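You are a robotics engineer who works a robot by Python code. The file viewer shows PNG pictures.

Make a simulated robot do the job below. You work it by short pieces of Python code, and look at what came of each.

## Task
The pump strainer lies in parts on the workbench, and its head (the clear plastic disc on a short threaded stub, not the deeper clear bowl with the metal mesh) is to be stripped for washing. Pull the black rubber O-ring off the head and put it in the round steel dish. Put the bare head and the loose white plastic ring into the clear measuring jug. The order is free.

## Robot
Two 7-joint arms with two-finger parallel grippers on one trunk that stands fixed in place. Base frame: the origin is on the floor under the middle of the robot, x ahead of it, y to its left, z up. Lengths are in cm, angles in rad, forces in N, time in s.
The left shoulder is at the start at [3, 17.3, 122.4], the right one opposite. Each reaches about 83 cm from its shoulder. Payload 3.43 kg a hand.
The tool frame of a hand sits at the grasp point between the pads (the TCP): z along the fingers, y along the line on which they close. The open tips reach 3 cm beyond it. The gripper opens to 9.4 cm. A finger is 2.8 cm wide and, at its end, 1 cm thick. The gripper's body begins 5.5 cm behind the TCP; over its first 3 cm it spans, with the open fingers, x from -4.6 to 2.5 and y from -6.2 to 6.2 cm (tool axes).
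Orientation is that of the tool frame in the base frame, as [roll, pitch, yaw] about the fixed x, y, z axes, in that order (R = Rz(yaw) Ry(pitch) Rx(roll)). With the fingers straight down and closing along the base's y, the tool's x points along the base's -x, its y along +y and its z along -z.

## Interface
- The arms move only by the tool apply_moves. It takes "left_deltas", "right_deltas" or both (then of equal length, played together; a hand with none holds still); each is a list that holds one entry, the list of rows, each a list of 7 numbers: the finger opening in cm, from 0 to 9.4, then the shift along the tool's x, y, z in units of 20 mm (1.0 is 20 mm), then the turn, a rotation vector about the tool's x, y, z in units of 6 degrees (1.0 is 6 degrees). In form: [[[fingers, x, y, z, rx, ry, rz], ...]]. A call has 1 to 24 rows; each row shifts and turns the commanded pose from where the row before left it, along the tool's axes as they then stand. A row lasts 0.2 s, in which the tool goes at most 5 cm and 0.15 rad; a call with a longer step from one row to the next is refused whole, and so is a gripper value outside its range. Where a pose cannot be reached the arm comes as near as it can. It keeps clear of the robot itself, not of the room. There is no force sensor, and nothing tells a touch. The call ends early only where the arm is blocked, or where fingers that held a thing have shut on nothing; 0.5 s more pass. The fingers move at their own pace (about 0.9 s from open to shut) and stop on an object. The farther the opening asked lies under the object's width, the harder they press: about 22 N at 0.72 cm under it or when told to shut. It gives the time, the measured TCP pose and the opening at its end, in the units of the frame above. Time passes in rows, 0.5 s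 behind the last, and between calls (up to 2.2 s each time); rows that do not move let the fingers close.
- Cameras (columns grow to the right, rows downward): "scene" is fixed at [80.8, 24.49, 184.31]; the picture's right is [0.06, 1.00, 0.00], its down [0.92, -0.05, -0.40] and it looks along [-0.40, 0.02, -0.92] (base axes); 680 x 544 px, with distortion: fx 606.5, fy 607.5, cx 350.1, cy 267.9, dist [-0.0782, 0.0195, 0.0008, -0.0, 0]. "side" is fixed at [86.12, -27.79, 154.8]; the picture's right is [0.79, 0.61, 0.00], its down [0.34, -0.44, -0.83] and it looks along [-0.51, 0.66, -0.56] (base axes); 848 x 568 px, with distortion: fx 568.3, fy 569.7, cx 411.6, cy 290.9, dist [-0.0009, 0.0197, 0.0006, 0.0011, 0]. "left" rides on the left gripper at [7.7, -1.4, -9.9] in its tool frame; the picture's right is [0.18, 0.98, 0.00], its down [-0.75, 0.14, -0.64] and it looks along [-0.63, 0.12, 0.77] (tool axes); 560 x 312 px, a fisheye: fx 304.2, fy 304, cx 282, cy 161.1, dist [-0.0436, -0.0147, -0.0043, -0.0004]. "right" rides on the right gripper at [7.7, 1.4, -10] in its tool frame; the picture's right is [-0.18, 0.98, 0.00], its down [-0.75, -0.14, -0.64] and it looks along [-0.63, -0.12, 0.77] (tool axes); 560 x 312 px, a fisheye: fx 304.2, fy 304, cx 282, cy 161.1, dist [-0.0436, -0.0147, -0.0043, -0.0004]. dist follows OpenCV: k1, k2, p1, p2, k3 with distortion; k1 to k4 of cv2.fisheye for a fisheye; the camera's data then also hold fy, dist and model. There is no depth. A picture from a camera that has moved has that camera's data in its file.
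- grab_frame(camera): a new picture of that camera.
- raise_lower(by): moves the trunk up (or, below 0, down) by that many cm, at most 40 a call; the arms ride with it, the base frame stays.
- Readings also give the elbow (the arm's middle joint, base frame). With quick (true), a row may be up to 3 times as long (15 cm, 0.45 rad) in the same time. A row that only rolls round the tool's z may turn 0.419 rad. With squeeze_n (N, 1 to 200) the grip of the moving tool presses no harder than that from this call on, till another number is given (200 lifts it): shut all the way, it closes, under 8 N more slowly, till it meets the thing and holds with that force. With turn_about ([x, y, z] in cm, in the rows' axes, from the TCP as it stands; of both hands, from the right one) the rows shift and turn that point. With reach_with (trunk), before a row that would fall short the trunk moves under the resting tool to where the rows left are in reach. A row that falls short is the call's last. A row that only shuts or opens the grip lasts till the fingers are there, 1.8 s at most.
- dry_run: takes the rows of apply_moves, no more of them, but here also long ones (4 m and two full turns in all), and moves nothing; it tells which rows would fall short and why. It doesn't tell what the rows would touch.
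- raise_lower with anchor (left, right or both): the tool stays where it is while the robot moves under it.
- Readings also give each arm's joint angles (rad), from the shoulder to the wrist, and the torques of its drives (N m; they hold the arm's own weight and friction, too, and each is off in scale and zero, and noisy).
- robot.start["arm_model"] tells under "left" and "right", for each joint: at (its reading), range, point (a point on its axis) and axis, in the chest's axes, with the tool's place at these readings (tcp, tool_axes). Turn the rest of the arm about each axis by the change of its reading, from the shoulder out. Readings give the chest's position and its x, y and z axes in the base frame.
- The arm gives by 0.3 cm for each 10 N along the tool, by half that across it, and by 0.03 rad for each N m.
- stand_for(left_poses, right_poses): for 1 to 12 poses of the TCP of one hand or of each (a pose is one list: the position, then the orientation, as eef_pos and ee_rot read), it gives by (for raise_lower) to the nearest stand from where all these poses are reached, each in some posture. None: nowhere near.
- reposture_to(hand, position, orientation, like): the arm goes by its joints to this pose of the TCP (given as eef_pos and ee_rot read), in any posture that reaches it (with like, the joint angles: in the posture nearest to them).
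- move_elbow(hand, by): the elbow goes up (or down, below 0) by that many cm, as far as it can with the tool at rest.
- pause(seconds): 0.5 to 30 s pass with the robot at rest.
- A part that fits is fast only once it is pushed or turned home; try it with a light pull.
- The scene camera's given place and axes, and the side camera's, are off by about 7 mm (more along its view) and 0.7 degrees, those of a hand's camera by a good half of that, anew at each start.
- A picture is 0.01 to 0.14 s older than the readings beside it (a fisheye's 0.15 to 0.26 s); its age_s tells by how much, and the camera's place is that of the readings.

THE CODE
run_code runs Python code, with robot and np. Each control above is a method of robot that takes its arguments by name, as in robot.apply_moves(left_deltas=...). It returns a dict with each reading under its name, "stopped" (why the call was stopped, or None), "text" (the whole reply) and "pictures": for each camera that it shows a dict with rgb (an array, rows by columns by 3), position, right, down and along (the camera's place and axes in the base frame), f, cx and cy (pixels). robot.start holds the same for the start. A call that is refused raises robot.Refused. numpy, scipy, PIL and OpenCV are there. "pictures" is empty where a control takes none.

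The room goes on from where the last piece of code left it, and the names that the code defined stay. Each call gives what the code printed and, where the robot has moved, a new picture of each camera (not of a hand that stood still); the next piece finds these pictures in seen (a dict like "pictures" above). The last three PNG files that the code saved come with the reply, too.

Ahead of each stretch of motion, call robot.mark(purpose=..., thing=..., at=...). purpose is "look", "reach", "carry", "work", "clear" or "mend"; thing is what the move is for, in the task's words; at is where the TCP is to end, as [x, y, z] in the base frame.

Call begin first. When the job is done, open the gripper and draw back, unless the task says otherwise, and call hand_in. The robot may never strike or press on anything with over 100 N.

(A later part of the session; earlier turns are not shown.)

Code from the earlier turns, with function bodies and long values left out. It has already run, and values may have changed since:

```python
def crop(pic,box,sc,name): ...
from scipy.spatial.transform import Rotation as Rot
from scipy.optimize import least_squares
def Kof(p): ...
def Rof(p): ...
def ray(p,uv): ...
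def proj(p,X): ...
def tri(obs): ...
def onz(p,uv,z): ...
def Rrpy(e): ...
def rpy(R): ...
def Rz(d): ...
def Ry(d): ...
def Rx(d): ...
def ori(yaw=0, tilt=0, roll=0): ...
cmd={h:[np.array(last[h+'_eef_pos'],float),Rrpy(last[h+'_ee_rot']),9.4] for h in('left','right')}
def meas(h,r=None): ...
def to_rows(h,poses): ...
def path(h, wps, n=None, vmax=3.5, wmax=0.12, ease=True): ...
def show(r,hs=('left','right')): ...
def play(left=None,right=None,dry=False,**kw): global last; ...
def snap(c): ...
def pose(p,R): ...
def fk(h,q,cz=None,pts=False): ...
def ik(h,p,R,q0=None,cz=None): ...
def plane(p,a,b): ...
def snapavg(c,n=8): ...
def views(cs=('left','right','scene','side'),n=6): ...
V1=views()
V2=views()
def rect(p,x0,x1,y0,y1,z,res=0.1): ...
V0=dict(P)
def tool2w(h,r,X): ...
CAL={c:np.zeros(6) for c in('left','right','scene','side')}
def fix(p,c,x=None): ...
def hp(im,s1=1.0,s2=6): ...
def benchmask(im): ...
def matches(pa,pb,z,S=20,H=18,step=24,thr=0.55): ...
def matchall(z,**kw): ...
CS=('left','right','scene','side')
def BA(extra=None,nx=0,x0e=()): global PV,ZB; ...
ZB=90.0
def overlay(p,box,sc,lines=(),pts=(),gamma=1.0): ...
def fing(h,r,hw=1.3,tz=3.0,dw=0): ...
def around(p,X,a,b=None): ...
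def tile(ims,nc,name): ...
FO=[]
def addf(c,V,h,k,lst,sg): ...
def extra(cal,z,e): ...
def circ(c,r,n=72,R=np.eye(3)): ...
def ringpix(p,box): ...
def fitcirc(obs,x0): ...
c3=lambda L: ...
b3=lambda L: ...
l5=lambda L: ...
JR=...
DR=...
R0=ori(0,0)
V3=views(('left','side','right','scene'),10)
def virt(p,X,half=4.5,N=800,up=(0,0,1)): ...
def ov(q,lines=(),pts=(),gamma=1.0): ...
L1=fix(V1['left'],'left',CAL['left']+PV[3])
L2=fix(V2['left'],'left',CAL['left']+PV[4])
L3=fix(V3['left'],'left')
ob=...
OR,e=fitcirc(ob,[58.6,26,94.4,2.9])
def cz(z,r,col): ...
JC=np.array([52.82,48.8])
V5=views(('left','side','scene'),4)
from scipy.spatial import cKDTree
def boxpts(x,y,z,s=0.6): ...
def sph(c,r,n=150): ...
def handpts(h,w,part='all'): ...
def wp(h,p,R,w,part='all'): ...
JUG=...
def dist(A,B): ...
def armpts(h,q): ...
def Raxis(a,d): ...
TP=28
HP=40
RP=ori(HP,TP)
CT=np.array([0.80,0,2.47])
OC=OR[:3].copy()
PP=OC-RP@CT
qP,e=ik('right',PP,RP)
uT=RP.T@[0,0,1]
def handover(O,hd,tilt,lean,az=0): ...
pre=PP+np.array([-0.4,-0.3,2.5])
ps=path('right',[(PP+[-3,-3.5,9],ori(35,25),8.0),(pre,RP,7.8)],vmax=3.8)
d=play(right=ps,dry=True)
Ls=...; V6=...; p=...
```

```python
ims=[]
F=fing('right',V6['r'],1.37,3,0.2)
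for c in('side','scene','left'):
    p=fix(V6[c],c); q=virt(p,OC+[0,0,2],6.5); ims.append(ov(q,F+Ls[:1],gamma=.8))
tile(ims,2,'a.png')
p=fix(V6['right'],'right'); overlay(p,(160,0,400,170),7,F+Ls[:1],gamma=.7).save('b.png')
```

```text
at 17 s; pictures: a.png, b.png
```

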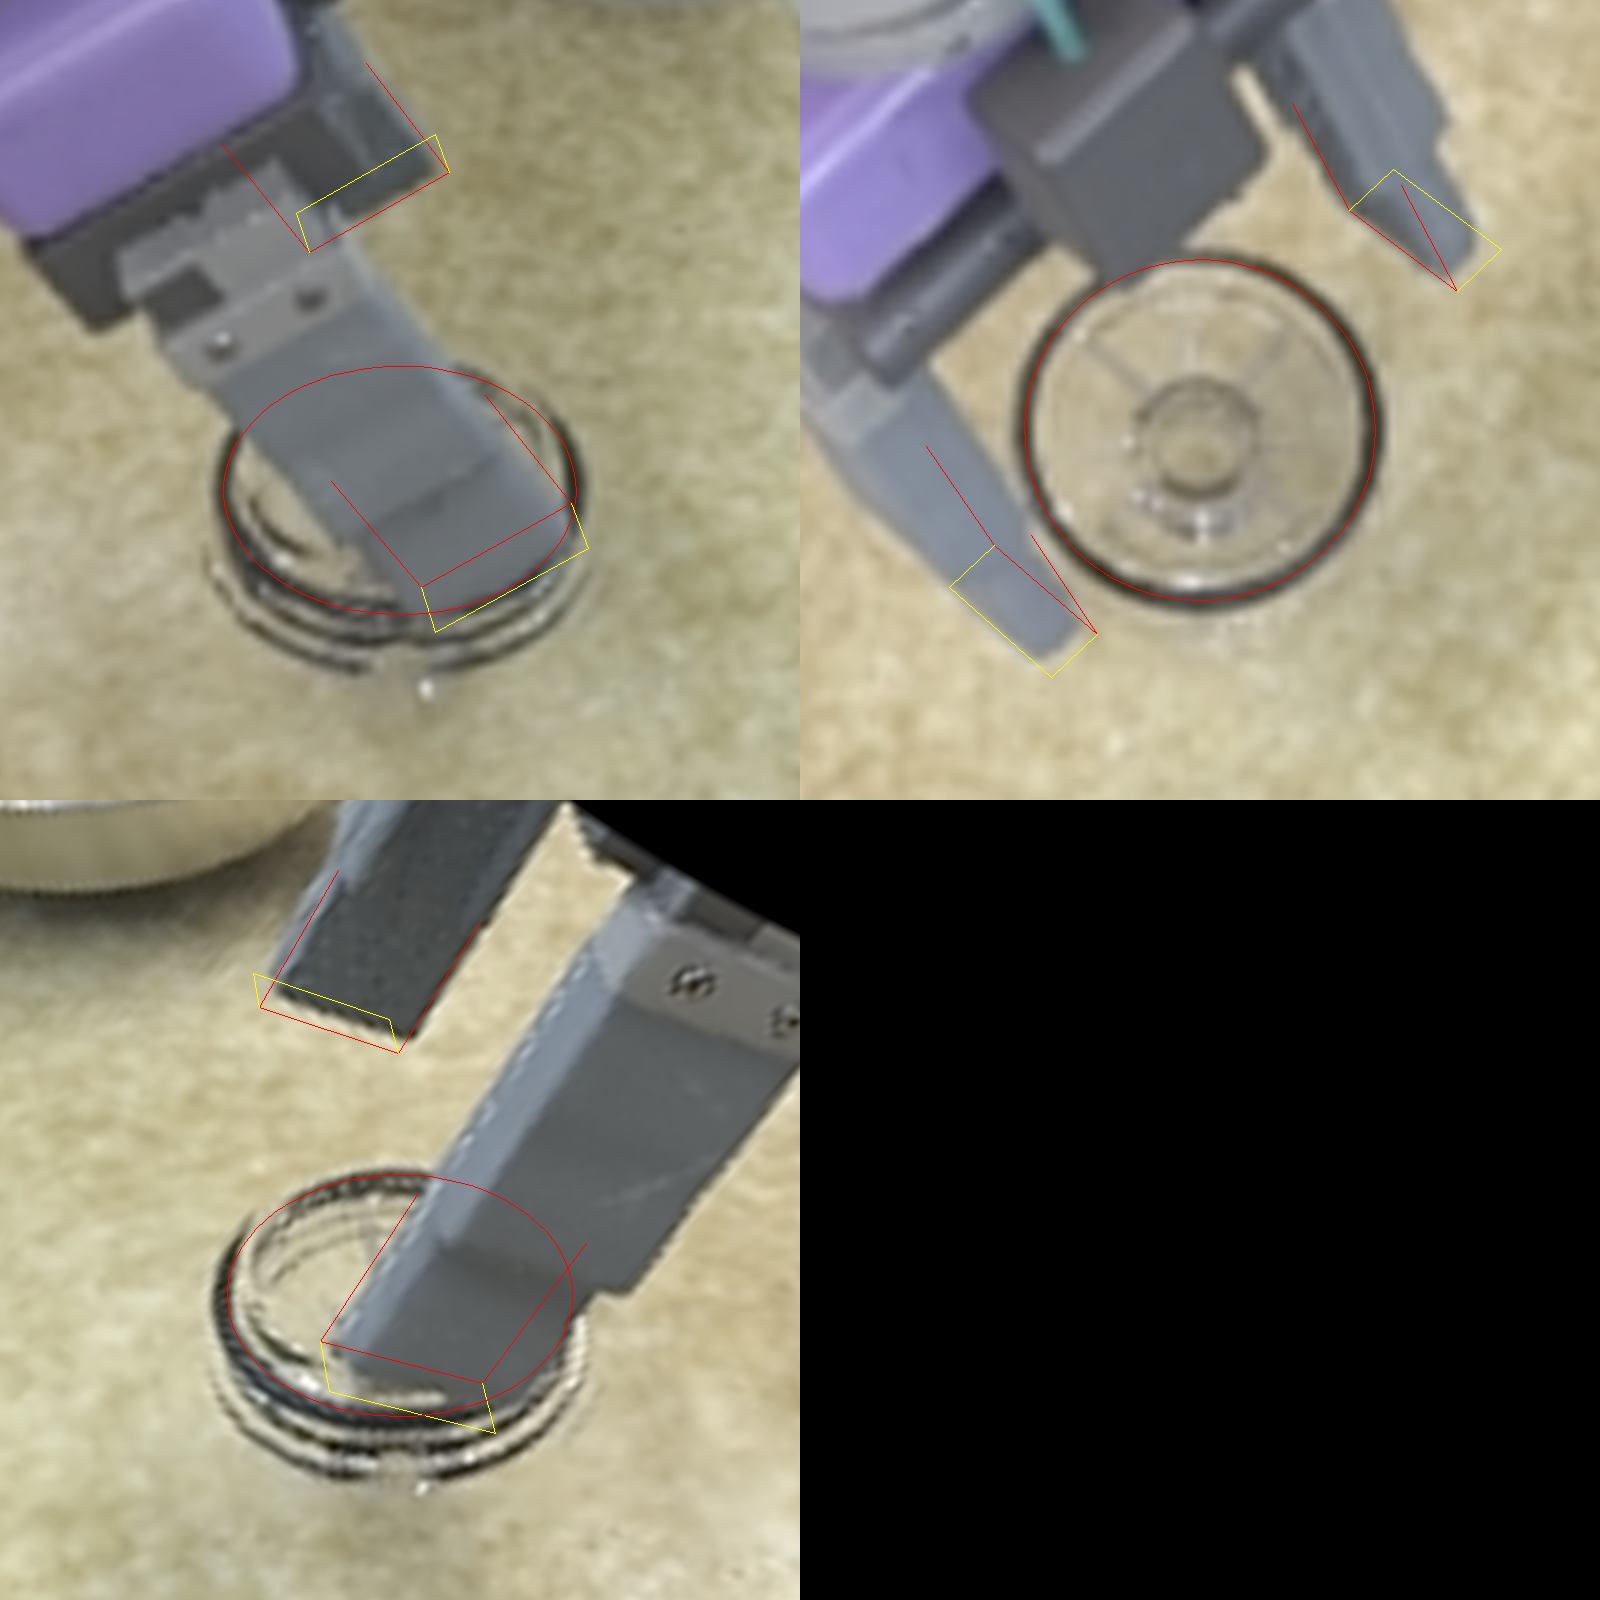

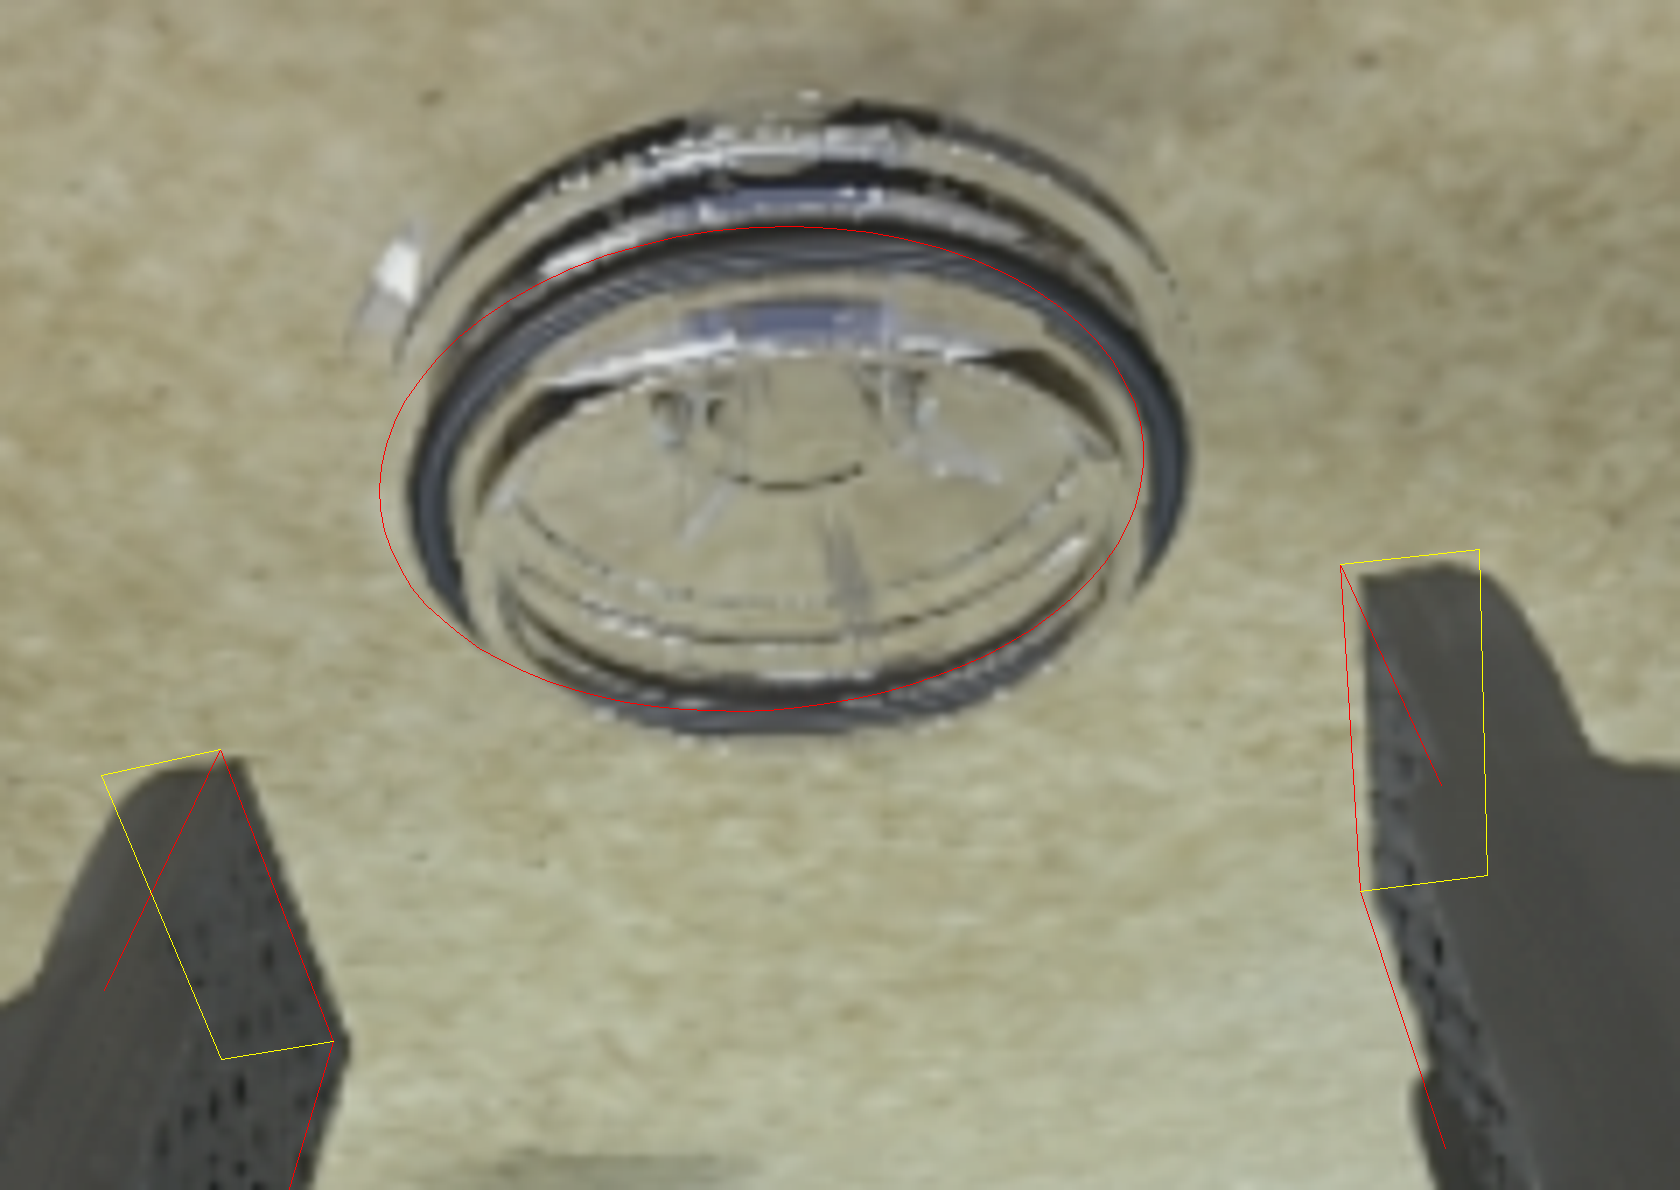

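```python
VV={0:V0,1:V1,2:V2,3:V3,6:V6}
KEYS=[('left',0),('left',1),('left',2),('left',3),('left',6),('right',0),('right',6)]
def hkey(h,v): return (h,v) if (h,v) in KEYS else (h,0)
def Terr(h,v,e):
    p,R=meas(h,VV[v]['r']); D=Rot.from_rotvec(np.radians(e[3:])).as_matrix(); return D,p+e[:3]-D@p
def camof(c,v,cal,pe):
    q=fix(VV[v][c],c,cal[c])
    if c in('left','right'):
        D,t=Terr(c,v,pe[hkey(c,v)]); q['position']=D@q['position']+t
        for k in('right','down','along'): q[k]=D@q[k]
    return q
PE={k:np.zeros(6) for k in KEYS}
PK=[('scene',1),('side',0),('left',0),('left',1),('left',2),('left',3),('left',6),('right',0),('right',6)]
M2={}
for i in range(len(PK)):
    for j in range(i+1,len(PK)):
        m=matches(camof(*PK[i],CAL,PE),camof(*PK[j],CAL,PE),ZB,S=10,step=20)
        if len(m)>2: M2[i,j]=m
print({k:len(v) for k,v in M2.items()})
def v2o(q,p,uv): return proj(p,q['position']+10*ray(q,np.array(uv,float)))
rv={id(V['r']):k for k,V in VV.items()}
F2=[(c,rv[id(r_)],h,sy,sx,uv,sg) for c,p_,h,r_,sy,sx,uv,sg,k in FO]
b7=lambda x,y:np.array([160+x/7-.5,y/7-.5])
F2+=[('right',6,'right',-1,1,b7(243,757),.6),('right',6,'right',-1,-1,b7(352,1045),.7),('right',6,'right',1,1,b7(1358,577),.6),('right',6,'right',1,-1,b7(1374,900),1.2)]
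for c,lst in(('side',[(1,-1,(437,168))]),('scene',[(1,1,(548,208)),(1,-1,(647,285)),(-1,-1,(283,630))]),('left',[(-1,-1,(274,194)),(-1,1,(414,241))])):
    p=fix(V6[c],c); q=virt(p,OC+[0,0,2],6.5,N=800)
    F2+=[(c,6,'right',sy,sx,v2o(q,p,uv),.5) for sy,sx,uv in lst]
F2+=[('left',3,'left',-1,1,np.array([642/3-.5,232/3-.5]),.8),('left',3,'left',1,1,np.array([1031/3-.5,300/3-.5]),.8)]
src=[(('left',1),L1),(('left',2),L2),(('left',3),L3),(('side',1),fix(V1['side'],'side'))]
RO=[(k,v2o(ob[i][0],p,ob[i][1])) for i,(k,p) in enumerate(src)]+[(('scene',1),np.array(ob[4][1]))]
p=fix(V6['right'],'right');q=virt(p,OC-[0,0,1]); RO.append((('right',6),v2o(q,p,[(110,345),(138,425),(240,492),(375,513),(510,492),(612,425),(638,345)])))
FK=sorted({(h,hkey(h,v)[1],sy) for c,v,h,sy,*_ in F2})
def unpack(x):
    cal={c:x[6*k:6*k+6] for k,c in enumerate(CS)}; pe={k:x[31+6*i:37+6*i] for i,k in enumerate(KEYS)}
    return cal,x[24],x[25:27],x[27:31],pe,dict(zip(FK,x[31+6*len(KEYS):]))
def f(x):
    cal,z,(hw,tz),o,pe,fo=unpack(x); C={}
    def cam(k):
        if k not in C: C[k]=camof(*k,cal,pe)
        return C[k]
    res=[]
    for (i,j),m in M2.items():
        e=(onz(cam(PK[i]),m[:,:2],z)-onz(cam(PK[j]),m[:,2:],z))[:,:2]/0.04
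        res.append((e/((1+(e**2).sum(1)/2)**.4)[:,None]).ravel())
    for c in CS:
        s=(0.25,0.3) if c in('left','right') else (0.5,0.5)
        res.append(cal[c]/np.r_[s[0],s[0],s[0]*1.6,[s[1]]*3])
    for k in KEYS: res.append(pe[k]/np.r_[[.08]*3,[.1]*3])
    for k,uv in RO: res.append((np.linalg.norm(onz(cam(k),uv,o[2])[:,:2]-o[:2],axis=1)-o[3])/0.06)
    res.append(np.r_[(np.array(list(fo.values()))-.1)/.1,(tz-3)/.05,(hw-1.4)/.1])
    for c,v,h,sy,sx,uv,sg in F2:
        r_=VV[v]['r'];D,t=Terr(h,v,pe[hkey(h,v)])
        res.append((proj(cam((c,v)),D@tool2w(h,r_,[sx*hw,sy*(r_[h+'_width']/2+fo[h,hkey(h,v)[1],sy]),tz])+t)-uv)/sg)
    return np.concatenate(res)
x0=np.r_[np.concatenate([CAL[c] for c in CS]),ZB,1.37,3,OR,np.zeros(6*len(KEYS)),np.full(len(FK),.1)]
s=least_squares(f,x0); cal,z,ht,o,pe,fo=unpack(s.x)
print(cal,z,ht,o,sep='\n');[print(k,v) for k,v in pe.items()];print({k:round(float(v),2) for k,v in fo.items()});print(s.fun[-2*len(F2):])
```

```text
{(0, 1): 232, (0, 2): 177, (0, 3): 70, (0, 4): 29, (0, 5): 25, (0, 6): 60, (0, 7): 126, (0, 8): 55, (1, 2): 221, (1, 3): 71, (1, 4): 57, (1, 5): 46, (1, 6): 57, (1, 7): 187, (1, 8): 71, (2, 3): 62, (2, 4): 40, (2, 5): 34, (2, 6): 62, (2, 7): 183, (2, 8): 73, (3, 5): 5, (3, 6): 37, (3, 7): 62, (3, 8): 32, (4, 5): 44, (4, 6): 13, (4, 7): 55, (4, 8): 22, (5, 6): 12, (5, 7): 47, (5, 8): 20, (6, 7): 37, (6, 8): 15, (7, 8): 76}
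{'left': array([ 0.38,  0.01,  0.52, -0.14,  0.27, -0.19]), 'right': array([ 0.25,  0.07, -0.45,  0.26,  0.07, -0.35]), 'scene': array([-0.05, -0.45, -0.04,  0.5 , -0.19,  0.28]), 'side': array([-0.48, -0.06, -0.66, -0.07, -0.18, -0.53])}
90.0353780211077
[1.38 2.97]
[58.62 26.15 94.58  2.93]
('left', 0) [-0.01  0.14  0.08  0.01 -0.06 -0.02]
('left', 1) [ 0.02 -0.05 -0.19 -0.08  0.13  0.02]
('left', 2) [-0.06 -0.05 -0.02  0.05  0.04  0.03]
('left', 3) [ 0.11  0.08 -0.   -0.07 -0.05 -0.01]
('left', 6) [-0.01 -0.03 -0.01  0.04 -0.08  0.03]
('right', 0) [ 0.06  0.15 -0.07  0.04 -0.17  0.08]
('right', 6) [-0.09 -0.23  0.2  -0.15  0.15 -0.08]
{('left', 0, -1): 0.13, ('left', 0, 1): 0.06, ('left', 1, -1): 0.03, ('left', 1, 1): 0.24, ('left', 2, -1): 0.1, ('left', 2, 1): 0.14, ('left', 3, -1): 0.17, ('left', 3, 1): 0.07, ('right', 0, -1): 0.19, ('right', 0, 1): 0.1, ('right', 6, -1): 0.08, ('right', 6, 1): 0.18}
[-0.03  0.23  0.1   0.22 -0.14  0.03 -0.19  1.24 -0.25  0.07 -0.46  0.16 -0.08  0.92 -0.21 -0.53  0.61 -2.15  0.34 -0.41 -0.06 -0.54  0.42  0.01 -1.14  1.68
 -0.54  0.64  0.59 -1.02 -0.61 -1.12  0.9   1.18  0.68  1.17 -1.9  -0.9  -0.82 -0.71  2.17  1.29  2.3   1.61 -0.19 -0.68  0.44 -0.04 -0.48 -1.56  0.19 -0.66
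 -0.64 -0.48 -3.33 -2.55 -1.29 -1.5  -1.12 -1.44  0.94  1.1   0.7   1.45  0.11  1.25  0.1   0.13]
at 17 s; pictures: none, as the robot has not moved
```

```python
CAL.update(cal);ZB=z;OR=o.copy();OC=OR[:3].copy();c=OR[:2]
true=meas('right')[0]+pe['right',6][:3]
OFFR=true-cmd['right'][0]; print('true-cmd',OFFR)
PP=OC-RP@CT
tgt=PP-OFFR*0.85
r=play(right=path('right',[(tgt,RP,7.2)],n=3))
V7=views(n=8)
def ringfit(p,c0,u0,r0=2.93,angs=None,free_axis=False,show=None):
    # find the dark O-ring's centre line along normals of the predicted ellipse, then fit its centre (and axis)
    u0=np.array(u0,float); c0=np.array(c0,float)
    def frame(u):
        a=p['position']-c0; a=a-u*(a@u); a/=np.linalg.norm(a); return a,np.cross(u,a)
    from scipy.ndimage import map_coordinates,gaussian_filter
    g=p['rgb'].astype(float)[...,:2].mean(2)
    t=np.radians(np.arange(-100,101,4) if angs is None else angs)
    def pts(x):
        u=Rot.from_rotvec(np.radians(x[3:6])*10).apply(u0) if free_axis else u0
        a,b=frame(u); rad=np.cos(t)[:,None]*a+np.sin(t)[:,None]*b; X=c0+x[:3]+r0*rad
        tg=np.cross(u,rad); n=np.cross(tg,X-p['position']); n/=np.linalg.norm(n,axis=1)[:,None]; return X,n,u
    def cost(x,G):
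        X,n,u=pts(x); S=lambda d:map_coordinates(G,proj(p,X+d*n)[:,::-1].T,order=1,mode='nearest')
        return np.mean(S(-.11)+S(.11)-S(-.25)-S(.25))
    from scipy.optimize import minimize
    x=np.zeros(6 if free_axis else 3)
    for sg in(1.8,0.6):
        G=np.minimum(gaussian_filter(g,sg),130); x=minimize(cost,x,args=(G,),method='Nelder-Mead',options=dict(initial_simplex=np.vstack([x,x+0.1*np.eye(len(x))]),xatol=1e-3,fatol=1e-3,maxiter=3000)).x
    return c0+x[:3],pts(x)[2],cost(x,G)
for V in(V6,V7):
    p=fix(V['right'],'right'); cc,uu,co=ringfit(p,OC+[0.09,.23,-.2],[0,0,1]); pm,Rm=meas('right',V['r']); print(cc,co,'in tool',Rm.T@(cc-pm),'want',CT)
def headlines(o,u):
    u=np.array(u,float); a=np.cross(u,[.3,.5,.1]);a/=np.linalg.norm(a);R=np.c_[a,np.cross(u,a),u]
    return [(circ(o+u*h,r_,72,R),col) for h,r_,col in((0,2.93,'red'),(.58,2.68,'cyan'),(-.87,3.28,'lime'),(-1.22,3.28,'blue'),(-4.5,1.05,'yellow'))]
F=fing('right',V7['r'],1.38,2.97,0.25)
overlay(p,(160,20,400,180),7,F+headlines(cc,uu),gamma=.7).save('b.png')
tile([ov(virt(fix(V7[k],k),OC+[0,0,0],5.5),headlines(OC,[0,0,1])[:1],gamma=.8) for k in('side','left')],2,'a.png')
```

```text
true-cmd [ 0.03 -0.15  0.26]
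t 18.1 stopped None chest [0.02, -0.07, 122.33]
right pos [58.41 25.87 96.81] err [ 0.16 -0.12 -0.11] rot err deg [-0.09 -0.02 -0.07] w 7.12 
  q [-0.593, 1.592, 0.0, 0.639, -0.372, 0.646, 0.099] tau [-6.58, -25.59, 1.12, -8.05, -0.01, -0.82, 0.08] elbow [29.8, 0.89, 124.7]
[58.73 26.41 94.33] -127.22437667477854 in tool [1.52 0.17 5.24] want [0.8  0.   2.47]
[58.55 26.22 94.63] -135.4421716613805 in tool [0.73 0.18 2.08] want [0.8  0.   2.47]
at 18 s; pictures: scene, right, side, b.png, a.png
```

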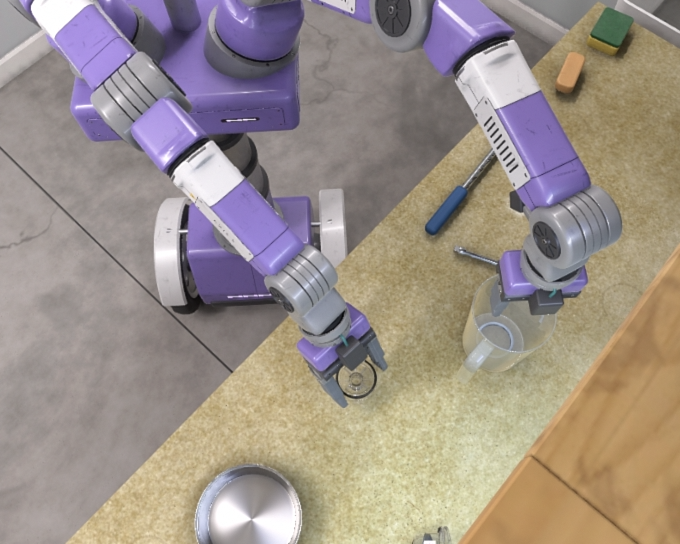

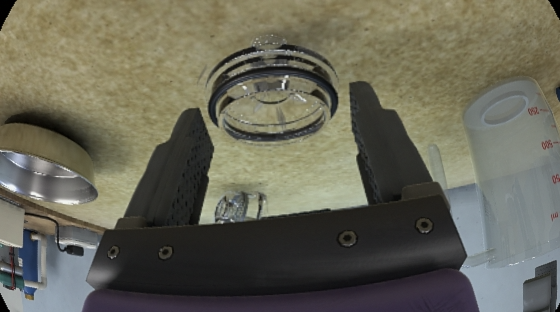

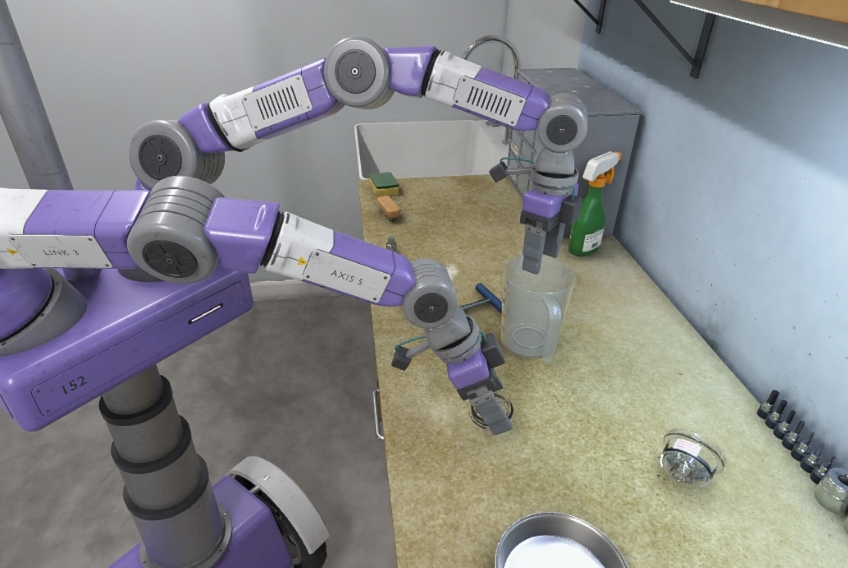

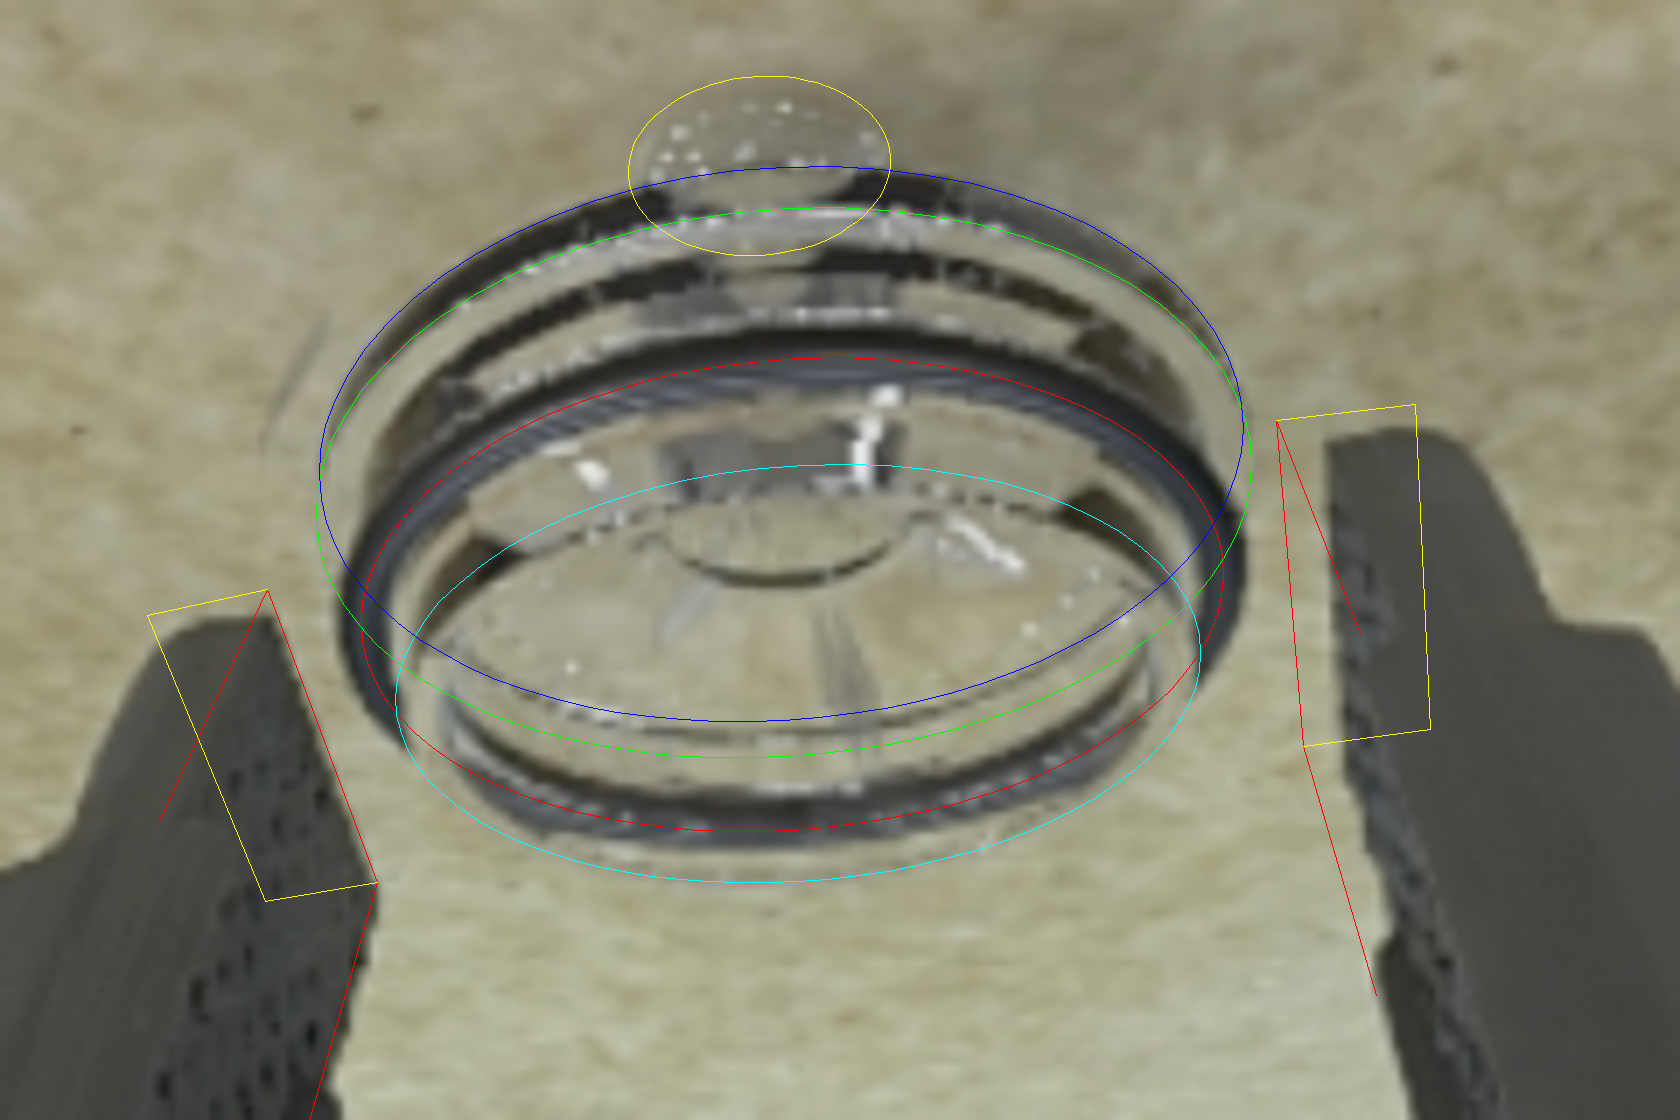

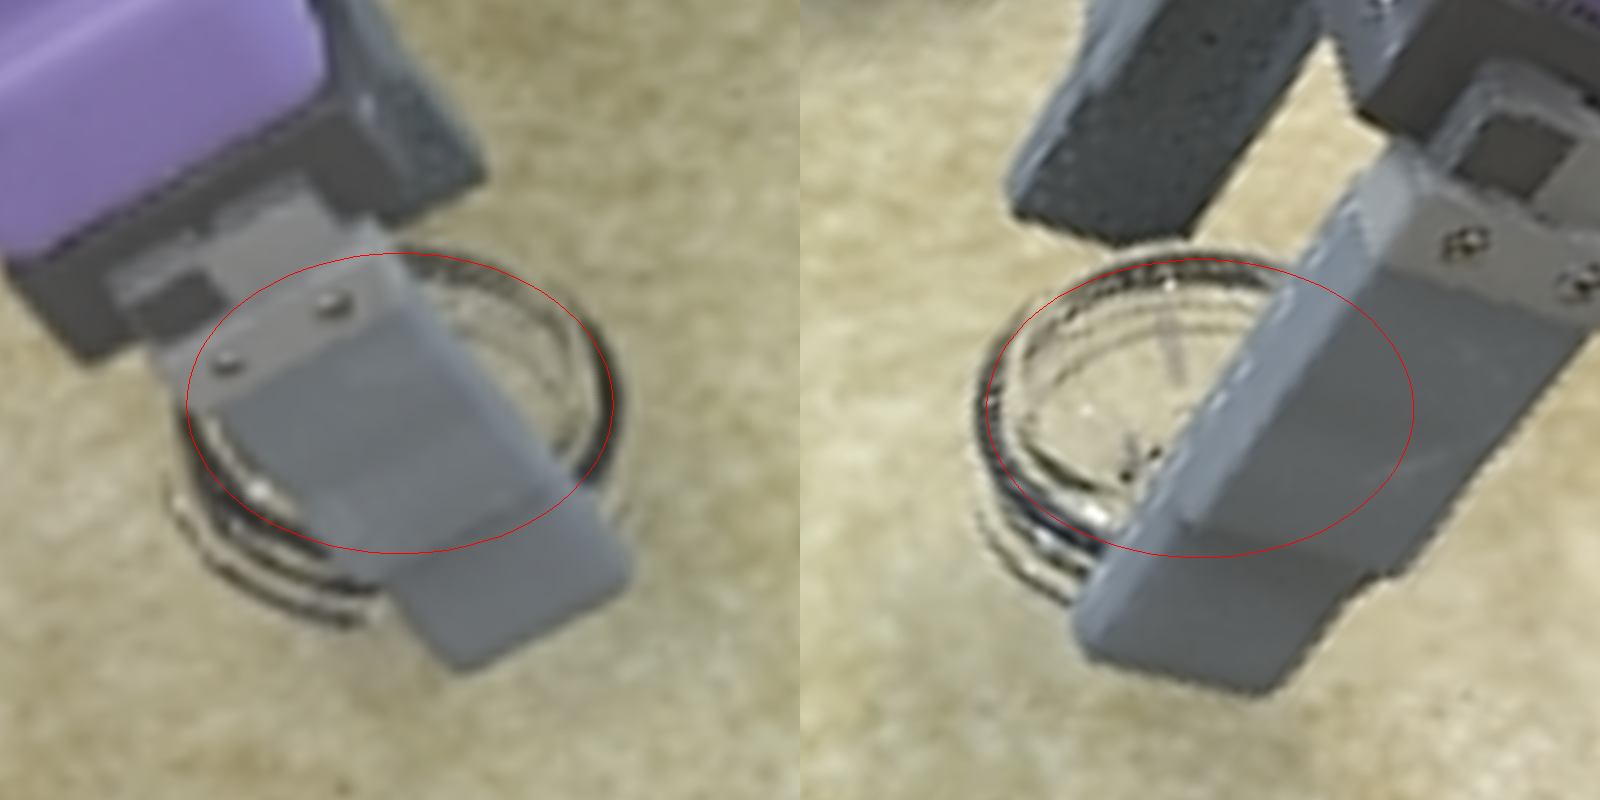

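```python
for h in('right','left'):
  for n,V in(('0',V0),('1',V1),('2',V2),('3',V3),('6',V6),('7',V7)):
    pm,Rm=meas(h,V['r']);p=V[h]; pf,Rf=fk(h,V['r'][h+'_joint angles'],122.35)
    print(h,n,Rm.T@(p['position']-pm),np.round(100*Rm.T@p['along'],2),np.round(100*Rm.T@p['right'],2),pm,'fk-meas',pf-pm,V['r'][h+'_width'])
print(seen['right']['position'],V7['right']['position'])
g=robot.grab_frame(camera='right');print(g['text'])
```

```text
right 0 [  7.77   1.49 -10.04] [-63.07 -12.06  76.65] [-18.43  98.29   0.31] [ 42.91   0.01 130.74] fk-meas [ 0.03  0.06 -0.05] 9.4
right 1 [  7.76   1.49 -10.03] [-63.09 -12.07  76.64] [-18.45  98.29   0.3 ] [ 42.89   0.   130.75] fk-meas [ 0.05  0.07 -0.06] 9.4
right 2 [  7.76   1.49 -10.03] [-63.08 -12.06  76.65] [-18.45  98.29   0.3 ] [ 42.91   0.   130.75] fk-meas [ 0.03  0.07 -0.06] 9.4
right 3 [  7.77   1.49 -10.03] [-63.07 -12.06  76.65] [-18.44  98.29   0.31] [ 42.91   0.01 130.74] fk-meas [ 0.03  0.06 -0.05] 9.4
right 6 [  7.7    1.51 -10.  ] [-63.03 -11.69  76.75] [-18.41  98.29  -0.15] [57.96 25.57 99.67] fk-meas [ 0.01 -0.15 -0.16] 7.88
right 7 [  7.59   1.66 -10.06] [-63.13 -11.92  76.63] [-18.44  98.29   0.08] [58.41 25.87 96.81] fk-meas [-0.06  0.06  0.03] 7.12
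left 0 [ 7.69 -1.52 -9.99] [-62.98  11.77  76.79] [18.42 98.29  0.05] [ 38.16  38.11 130.  ] fk-meas [-0.02  0.11 -0.07] 9.41
left 1 [  7.75  -1.42 -10.01] [-63.13  11.81  76.64] [18.46 98.28  0.06] [ 54.89  22.   103.2 ] fk-meas [ 0.01  0.   -0.25] 8.44
left 2 [  7.74  -1.46 -10.02] [-63.11  11.59  76.69] [18.37 98.3   0.27] [62.5  12.92 96.  ] fk-meas [-0.01  0.05 -0.15] 8.13
left 3 [  7.79  -1.57 -10.09] [-63.13  11.78  76.66] [18.42 98.29  0.07] [62.01 12.73 93.12] fk-meas [ 0.13  0.06 -0.05] 5.95
left 6 [  7.62  -1.41 -10.08] [-62.98  11.69  76.8 ] [18.41 98.3   0.15] [ 52.87  48.85 109.51] fk-meas [ 0.06 -0.   -0.02] 5.65
left 7 [  7.62  -1.42 -10.08] [-62.97  11.68  76.81] [18.4  98.3   0.15] [ 52.88  48.85 109.49] fk-meas [ 0.05 -0.   -0.  ] 5.65
[ 48.58  19.82 102.13] [ 48.58  19.82 102.13]
taken
at 18 s; pictures: none, as the robot has not moved
```

```python
def camtool(h):
    s=1 if h=='right' else -1
    al=np.array([-.6305,-.1183*s,.7671]);rt=np.array([-.1844*s,.9828,0]);al/=np.linalg.norm(al);rt-=al*(rt@al);rt/=np.linalg.norm(rt)
    return np.array([7.7,1.45*s,-10.02]),np.array([rt,np.cross(al,rt),al])
def toolpose(h,p):
    t,Rc=camtool(h); R=Rof(p).T@Rc; return p['position']-R@t,R
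def withcam(V):
    r=dict(V['r'])
    for h in('left','right'):
        if h in V: p,R=toolpose(h,V[h]); r[h+'_eef_pos']=p; r[h+'_ee_rot']=rpy(R)
    W=dict(V);W['r']=r;return W
VV={k:withcam(V) for k,V in {0:V0,1:V1,2:V2,3:V3,6:V6,7:V7}.items()}
for h,v in KEYS+[('right',7)]:
    p,R=meas(h,VV[v]['r']); pf,Rf=fk(h,VV[v]['r'][h+'_joint angles'],122.35); print(h,v,p,pf-p)
KEYS=KEYS[:7]+[('right',7)]
def hkey(h,v): return (h,v) if (h,v) in KEYS else (('left',6) if h=='left' else (h,0))
PE={k:np.zeros(6) for k in KEYS};PK=PK[:9]+[('right',7)]
for i in range(9):
    m=matches(camof(*PK[i],CAL,PE),camof(*PK[9],CAL,PE),ZB,S=10,step=20)
    if len(m)>2: M2[i,9]=m
b7=lambda x,y:np.array([160+x/7-.5,20+y/7-.5])
F2+=[('right',7,'right',-1,1,b7(273,614),.6),('right',7,'right',-1,-1,b7(381,902),.7),('right',7,'right',1,1,b7(1323,440),.6),('right',7,'right',1,-1,b7(1342,768),1.0)]
RO.append((('right',7),np.array([b7(*a) for a in[(363,620),(420,497),(600,394),(820,357),(1030,388),(1170,468),(1223,570)]])))
FK=sorted({(h,hkey(h,v)[1],sy) for c_,v,h,sy,*_ in F2})
x0=np.r_[np.concatenate([CAL[c_] for c_ in CS]),ZB,1.37,3,OR,np.zeros(6*len(KEYS)),np.full(len(FK),.1)]
s=least_squares(f,x0); cal,z,ht,o,pe,fo=unpack(s.x)
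print(cal,z,ht,o,sep='\n');[print(k,v) for k,v in pe.items()];print({k:round(float(v),2) for k,v in fo.items()});print(s.fun[-2*len(F2):])
D,t=Terr('right',7,pe['right',7]);p,R=meas('right',VV[7]['r']);p=D@p+t;R=D@R
print('ring in tool',R.T@(o[:3]-p),'true-cmd',p-cmd['right'][0],'corner below ring',o[2]-(p+R@[ht[0],0,ht[1]])[2])
```

```text
left 0 [ 38.16  38.03 129.96] [-0.02  0.19 -0.03]
left 1 [ 54.85  22.03 103.2 ] [ 0.05 -0.03 -0.25]
left 2 [62.47 12.88 96.  ] [ 0.02  0.09 -0.15]
left 3 [61.93 12.6  93.19] [ 0.21  0.18 -0.12]
left 6 [ 52.94  48.87 109.56] [-0.01 -0.03 -0.07]
right 0 [ 42.84   0.02 130.77] [ 0.09  0.05 -0.08]
right 6 [57.92 25.64 99.64] [ 0.05 -0.22 -0.13]
right 7 [58.34 26.08 96.91] [ 0.   -0.15 -0.06]
{'left': array([ 0.35, -0.02,  0.52, -0.14,  0.28, -0.2 ]), 'right': array([ 0.24,  0.02, -0.45,  0.19,  0.13, -0.38]), 'scene': array([-0.04, -0.42,  0.03,  0.52, -0.21,  0.27]), 'side': array([-0.48, -0.06, -0.6 , -0.07, -0.2 , -0.54])}
90.0383507235173
[1.38 2.97]
[58.58 26.14 94.58  2.93]
('left', 0) [-0.02  0.14  0.07  0.02 -0.06 -0.02]
('left', 1) [ 0.01 -0.02 -0.18 -0.08  0.13  0.02]
('left', 2) [-0.07 -0.02 -0.01  0.06  0.04  0.03]
('left', 3) [ 0.1   0.12  0.01 -0.07 -0.05 -0.01]
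('left', 6) [-0.03 -0.03 -0.01  0.05 -0.08  0.04]
('right', 0) [ 0.07  0.14 -0.07  0.02 -0.11  0.03]
('right', 6) [-0.1  -0.24  0.23 -0.19  0.21 -0.12]
('right', 7) [ 0.05 -0.08 -0.03  0.06 -0.13  0.07]
{('left', 0, -1): 0.09, ('left', 0, 1): 0.11, ('left', 1, -1): 0.08, ('left', 1, 1): 0.18, ('left', 2, -1): 0.08, ('left', 2, 1): 0.15, ('left', 3, -1): 0.07, ('left', 3, 1): 0.12, ('right', 0, -1): 0.15, ('right', 0, 1): 0.11, ('right', 6, -1): 0.15, ('right', 6, 1): 0.11, ('right', 7, -1): 0.29, ('right', 7, 1): 0.23}
[-0.11  0.43  0.01  0.18 -0.29  0.26 -0.31  1.21 -0.08 -0.03 -0.32  0.07  0.05  0.9  -0.24 -0.39  0.5  -1.93  0.32 -0.31 -0.13 -0.46  0.23 -0.02 -1.01  1.48
 -0.5   0.51  0.83 -0.61 -0.42 -0.68  0.78  1.02  0.52  0.97 -1.9  -0.95 -0.89 -0.78  1.78  0.76  1.81  1.1   0.14 -0.19  0.63  0.18 -0.25 -0.63  0.23 -0.33
 -0.33 -0.63 -3.08 -2.48 -1.07 -1.4  -0.95 -1.27  1.13  1.39  0.84  1.75 -0.22  0.92 -0.06 -0.13  0.1  -0.96  0.42 -0.12 -0.56 -0.32  0.13 -0.91]
ring in tool [ 0.87 -0.01  2.14] true-cmd [ 0.15  0.01 -0.05] corner below ring 0.9680987333920399
at 18 s; pictures: none, as the robot has not moved
```

```python
CAL.update(cal);ZB=z;OR=o.copy();OC=OR[:3].copy()
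V7b=views(n=6)
for V in(V7,V7b):
    p=fix(V['right'],'right'); cc,uu,co=ringfit(p,OC,[0,0,1]); pm,Rm=toolpose('right',V['right']); print(V['right']['age_s'],V['right']['position'],cc,co,'in tool',Rm.T@(cc-pm),'corner below',cc[2]-(pm+Rm@[1.38,0,2.97])[2])
F=fing('right',withcam(V7b)['r'],1.38,2.97,0.25)
overlay(p,(160,20,400,180),7,F+headlines(cc,uu),gamma=.7).save('b.png')
```

```text
0.239 [ 48.58  19.82 102.13] [58.54 26.23 94.58] -133.88116205378495 in tool [ 0.87 -0.    2.17] corner below 0.9469671425151489
0.239 [ 48.58  19.82 102.13] [58.54 26.23 94.58] -132.70831309438768 in tool [ 0.87 -0.    2.17] corner below 0.9463193843005513
at 18 s; pictures: b.png
```

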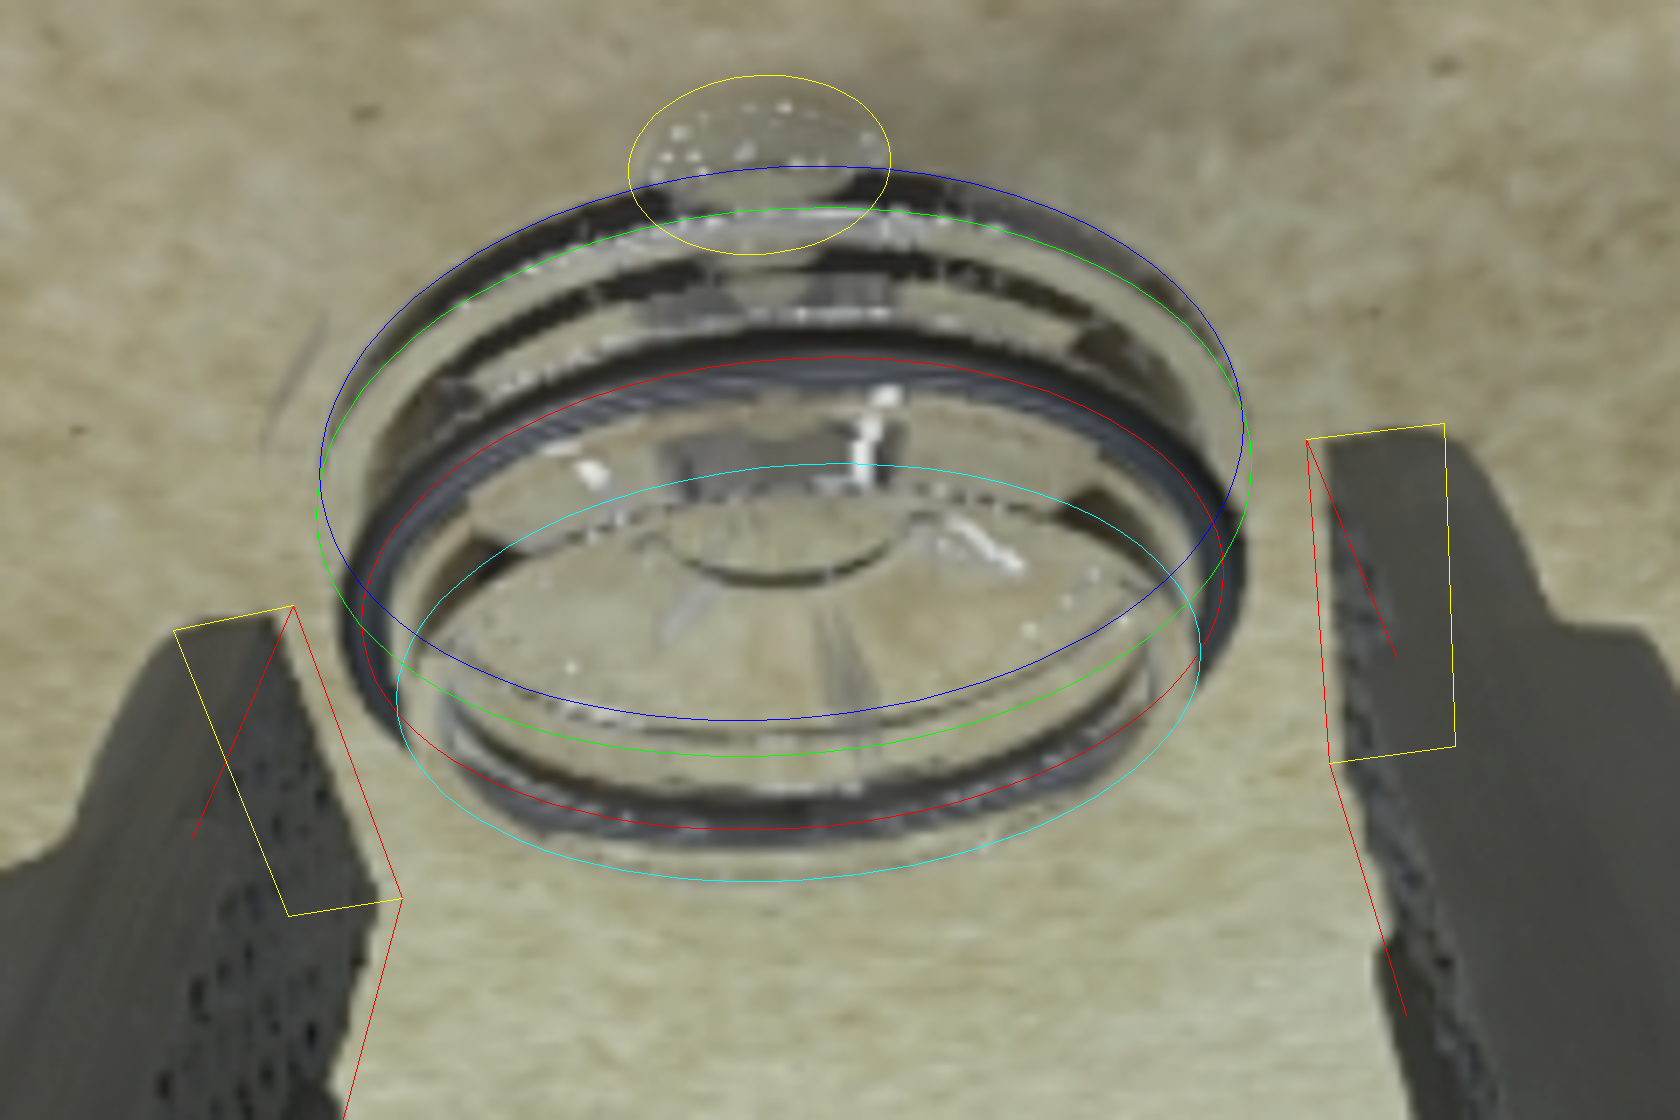

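```python
tgt=cmd['right'][0]+np.array([-0.04,0,0.28])
r=play(right=[(tgt,RP,7.2),(tgt,RP,0.0)],squeeze_n=10)
V8=views(n=6)
def rtool(V,u=None,c0=None,free=False,angs=None):
    p=fix(V['right'],'right'); pm,Rm=toolpose('right',V['right'])
    cc,uu,co=ringfit(p,pm+Rm@(CT if c0 is None else c0),Rm@(uT if u is None else u),free_axis=free,angs=angs)
    print('ring',cc,uu,round(co),'in tool',Rm.T@(cc-pm),Rm.T@uu,'corner below',uu@(cc-(pm+Rm@[1.38,0,2.97]))); return p,cc,uu
p,cc,uu=rtool(V8)
F=fing('right',withcam(V8)['r'],1.38,2.97,0.25)
overlay(p,(160,20,400,180),7,F+headlines(cc,uu),gamma=.7).save('b.png')
```

```text
t 19.3 stopped None chest [0.02, -0.07, 122.33]
right pos [58.29 26.   97.12] err [ 0.08  0.01 -0.08] rot err deg [-0.01 -0.11 -0.02] w 6.11 
  q [-0.595, 1.585, -0.002, 0.646, -0.372, 0.646, 0.101] tau [-6.24, -25.09, 0.83, -7.76, 0.0, -0.81, 0.1] elbow [30.02, 0.98, 124.9]
ring [58.53 26.21 94.73] [-0.  0.  1.] -122 in tool [ 0.99 -0.01  2.36] [-0.47  0.   -0.88] corner below 0.7224996553585327
at 19 s; pictures: scene, right, side, b.png
```

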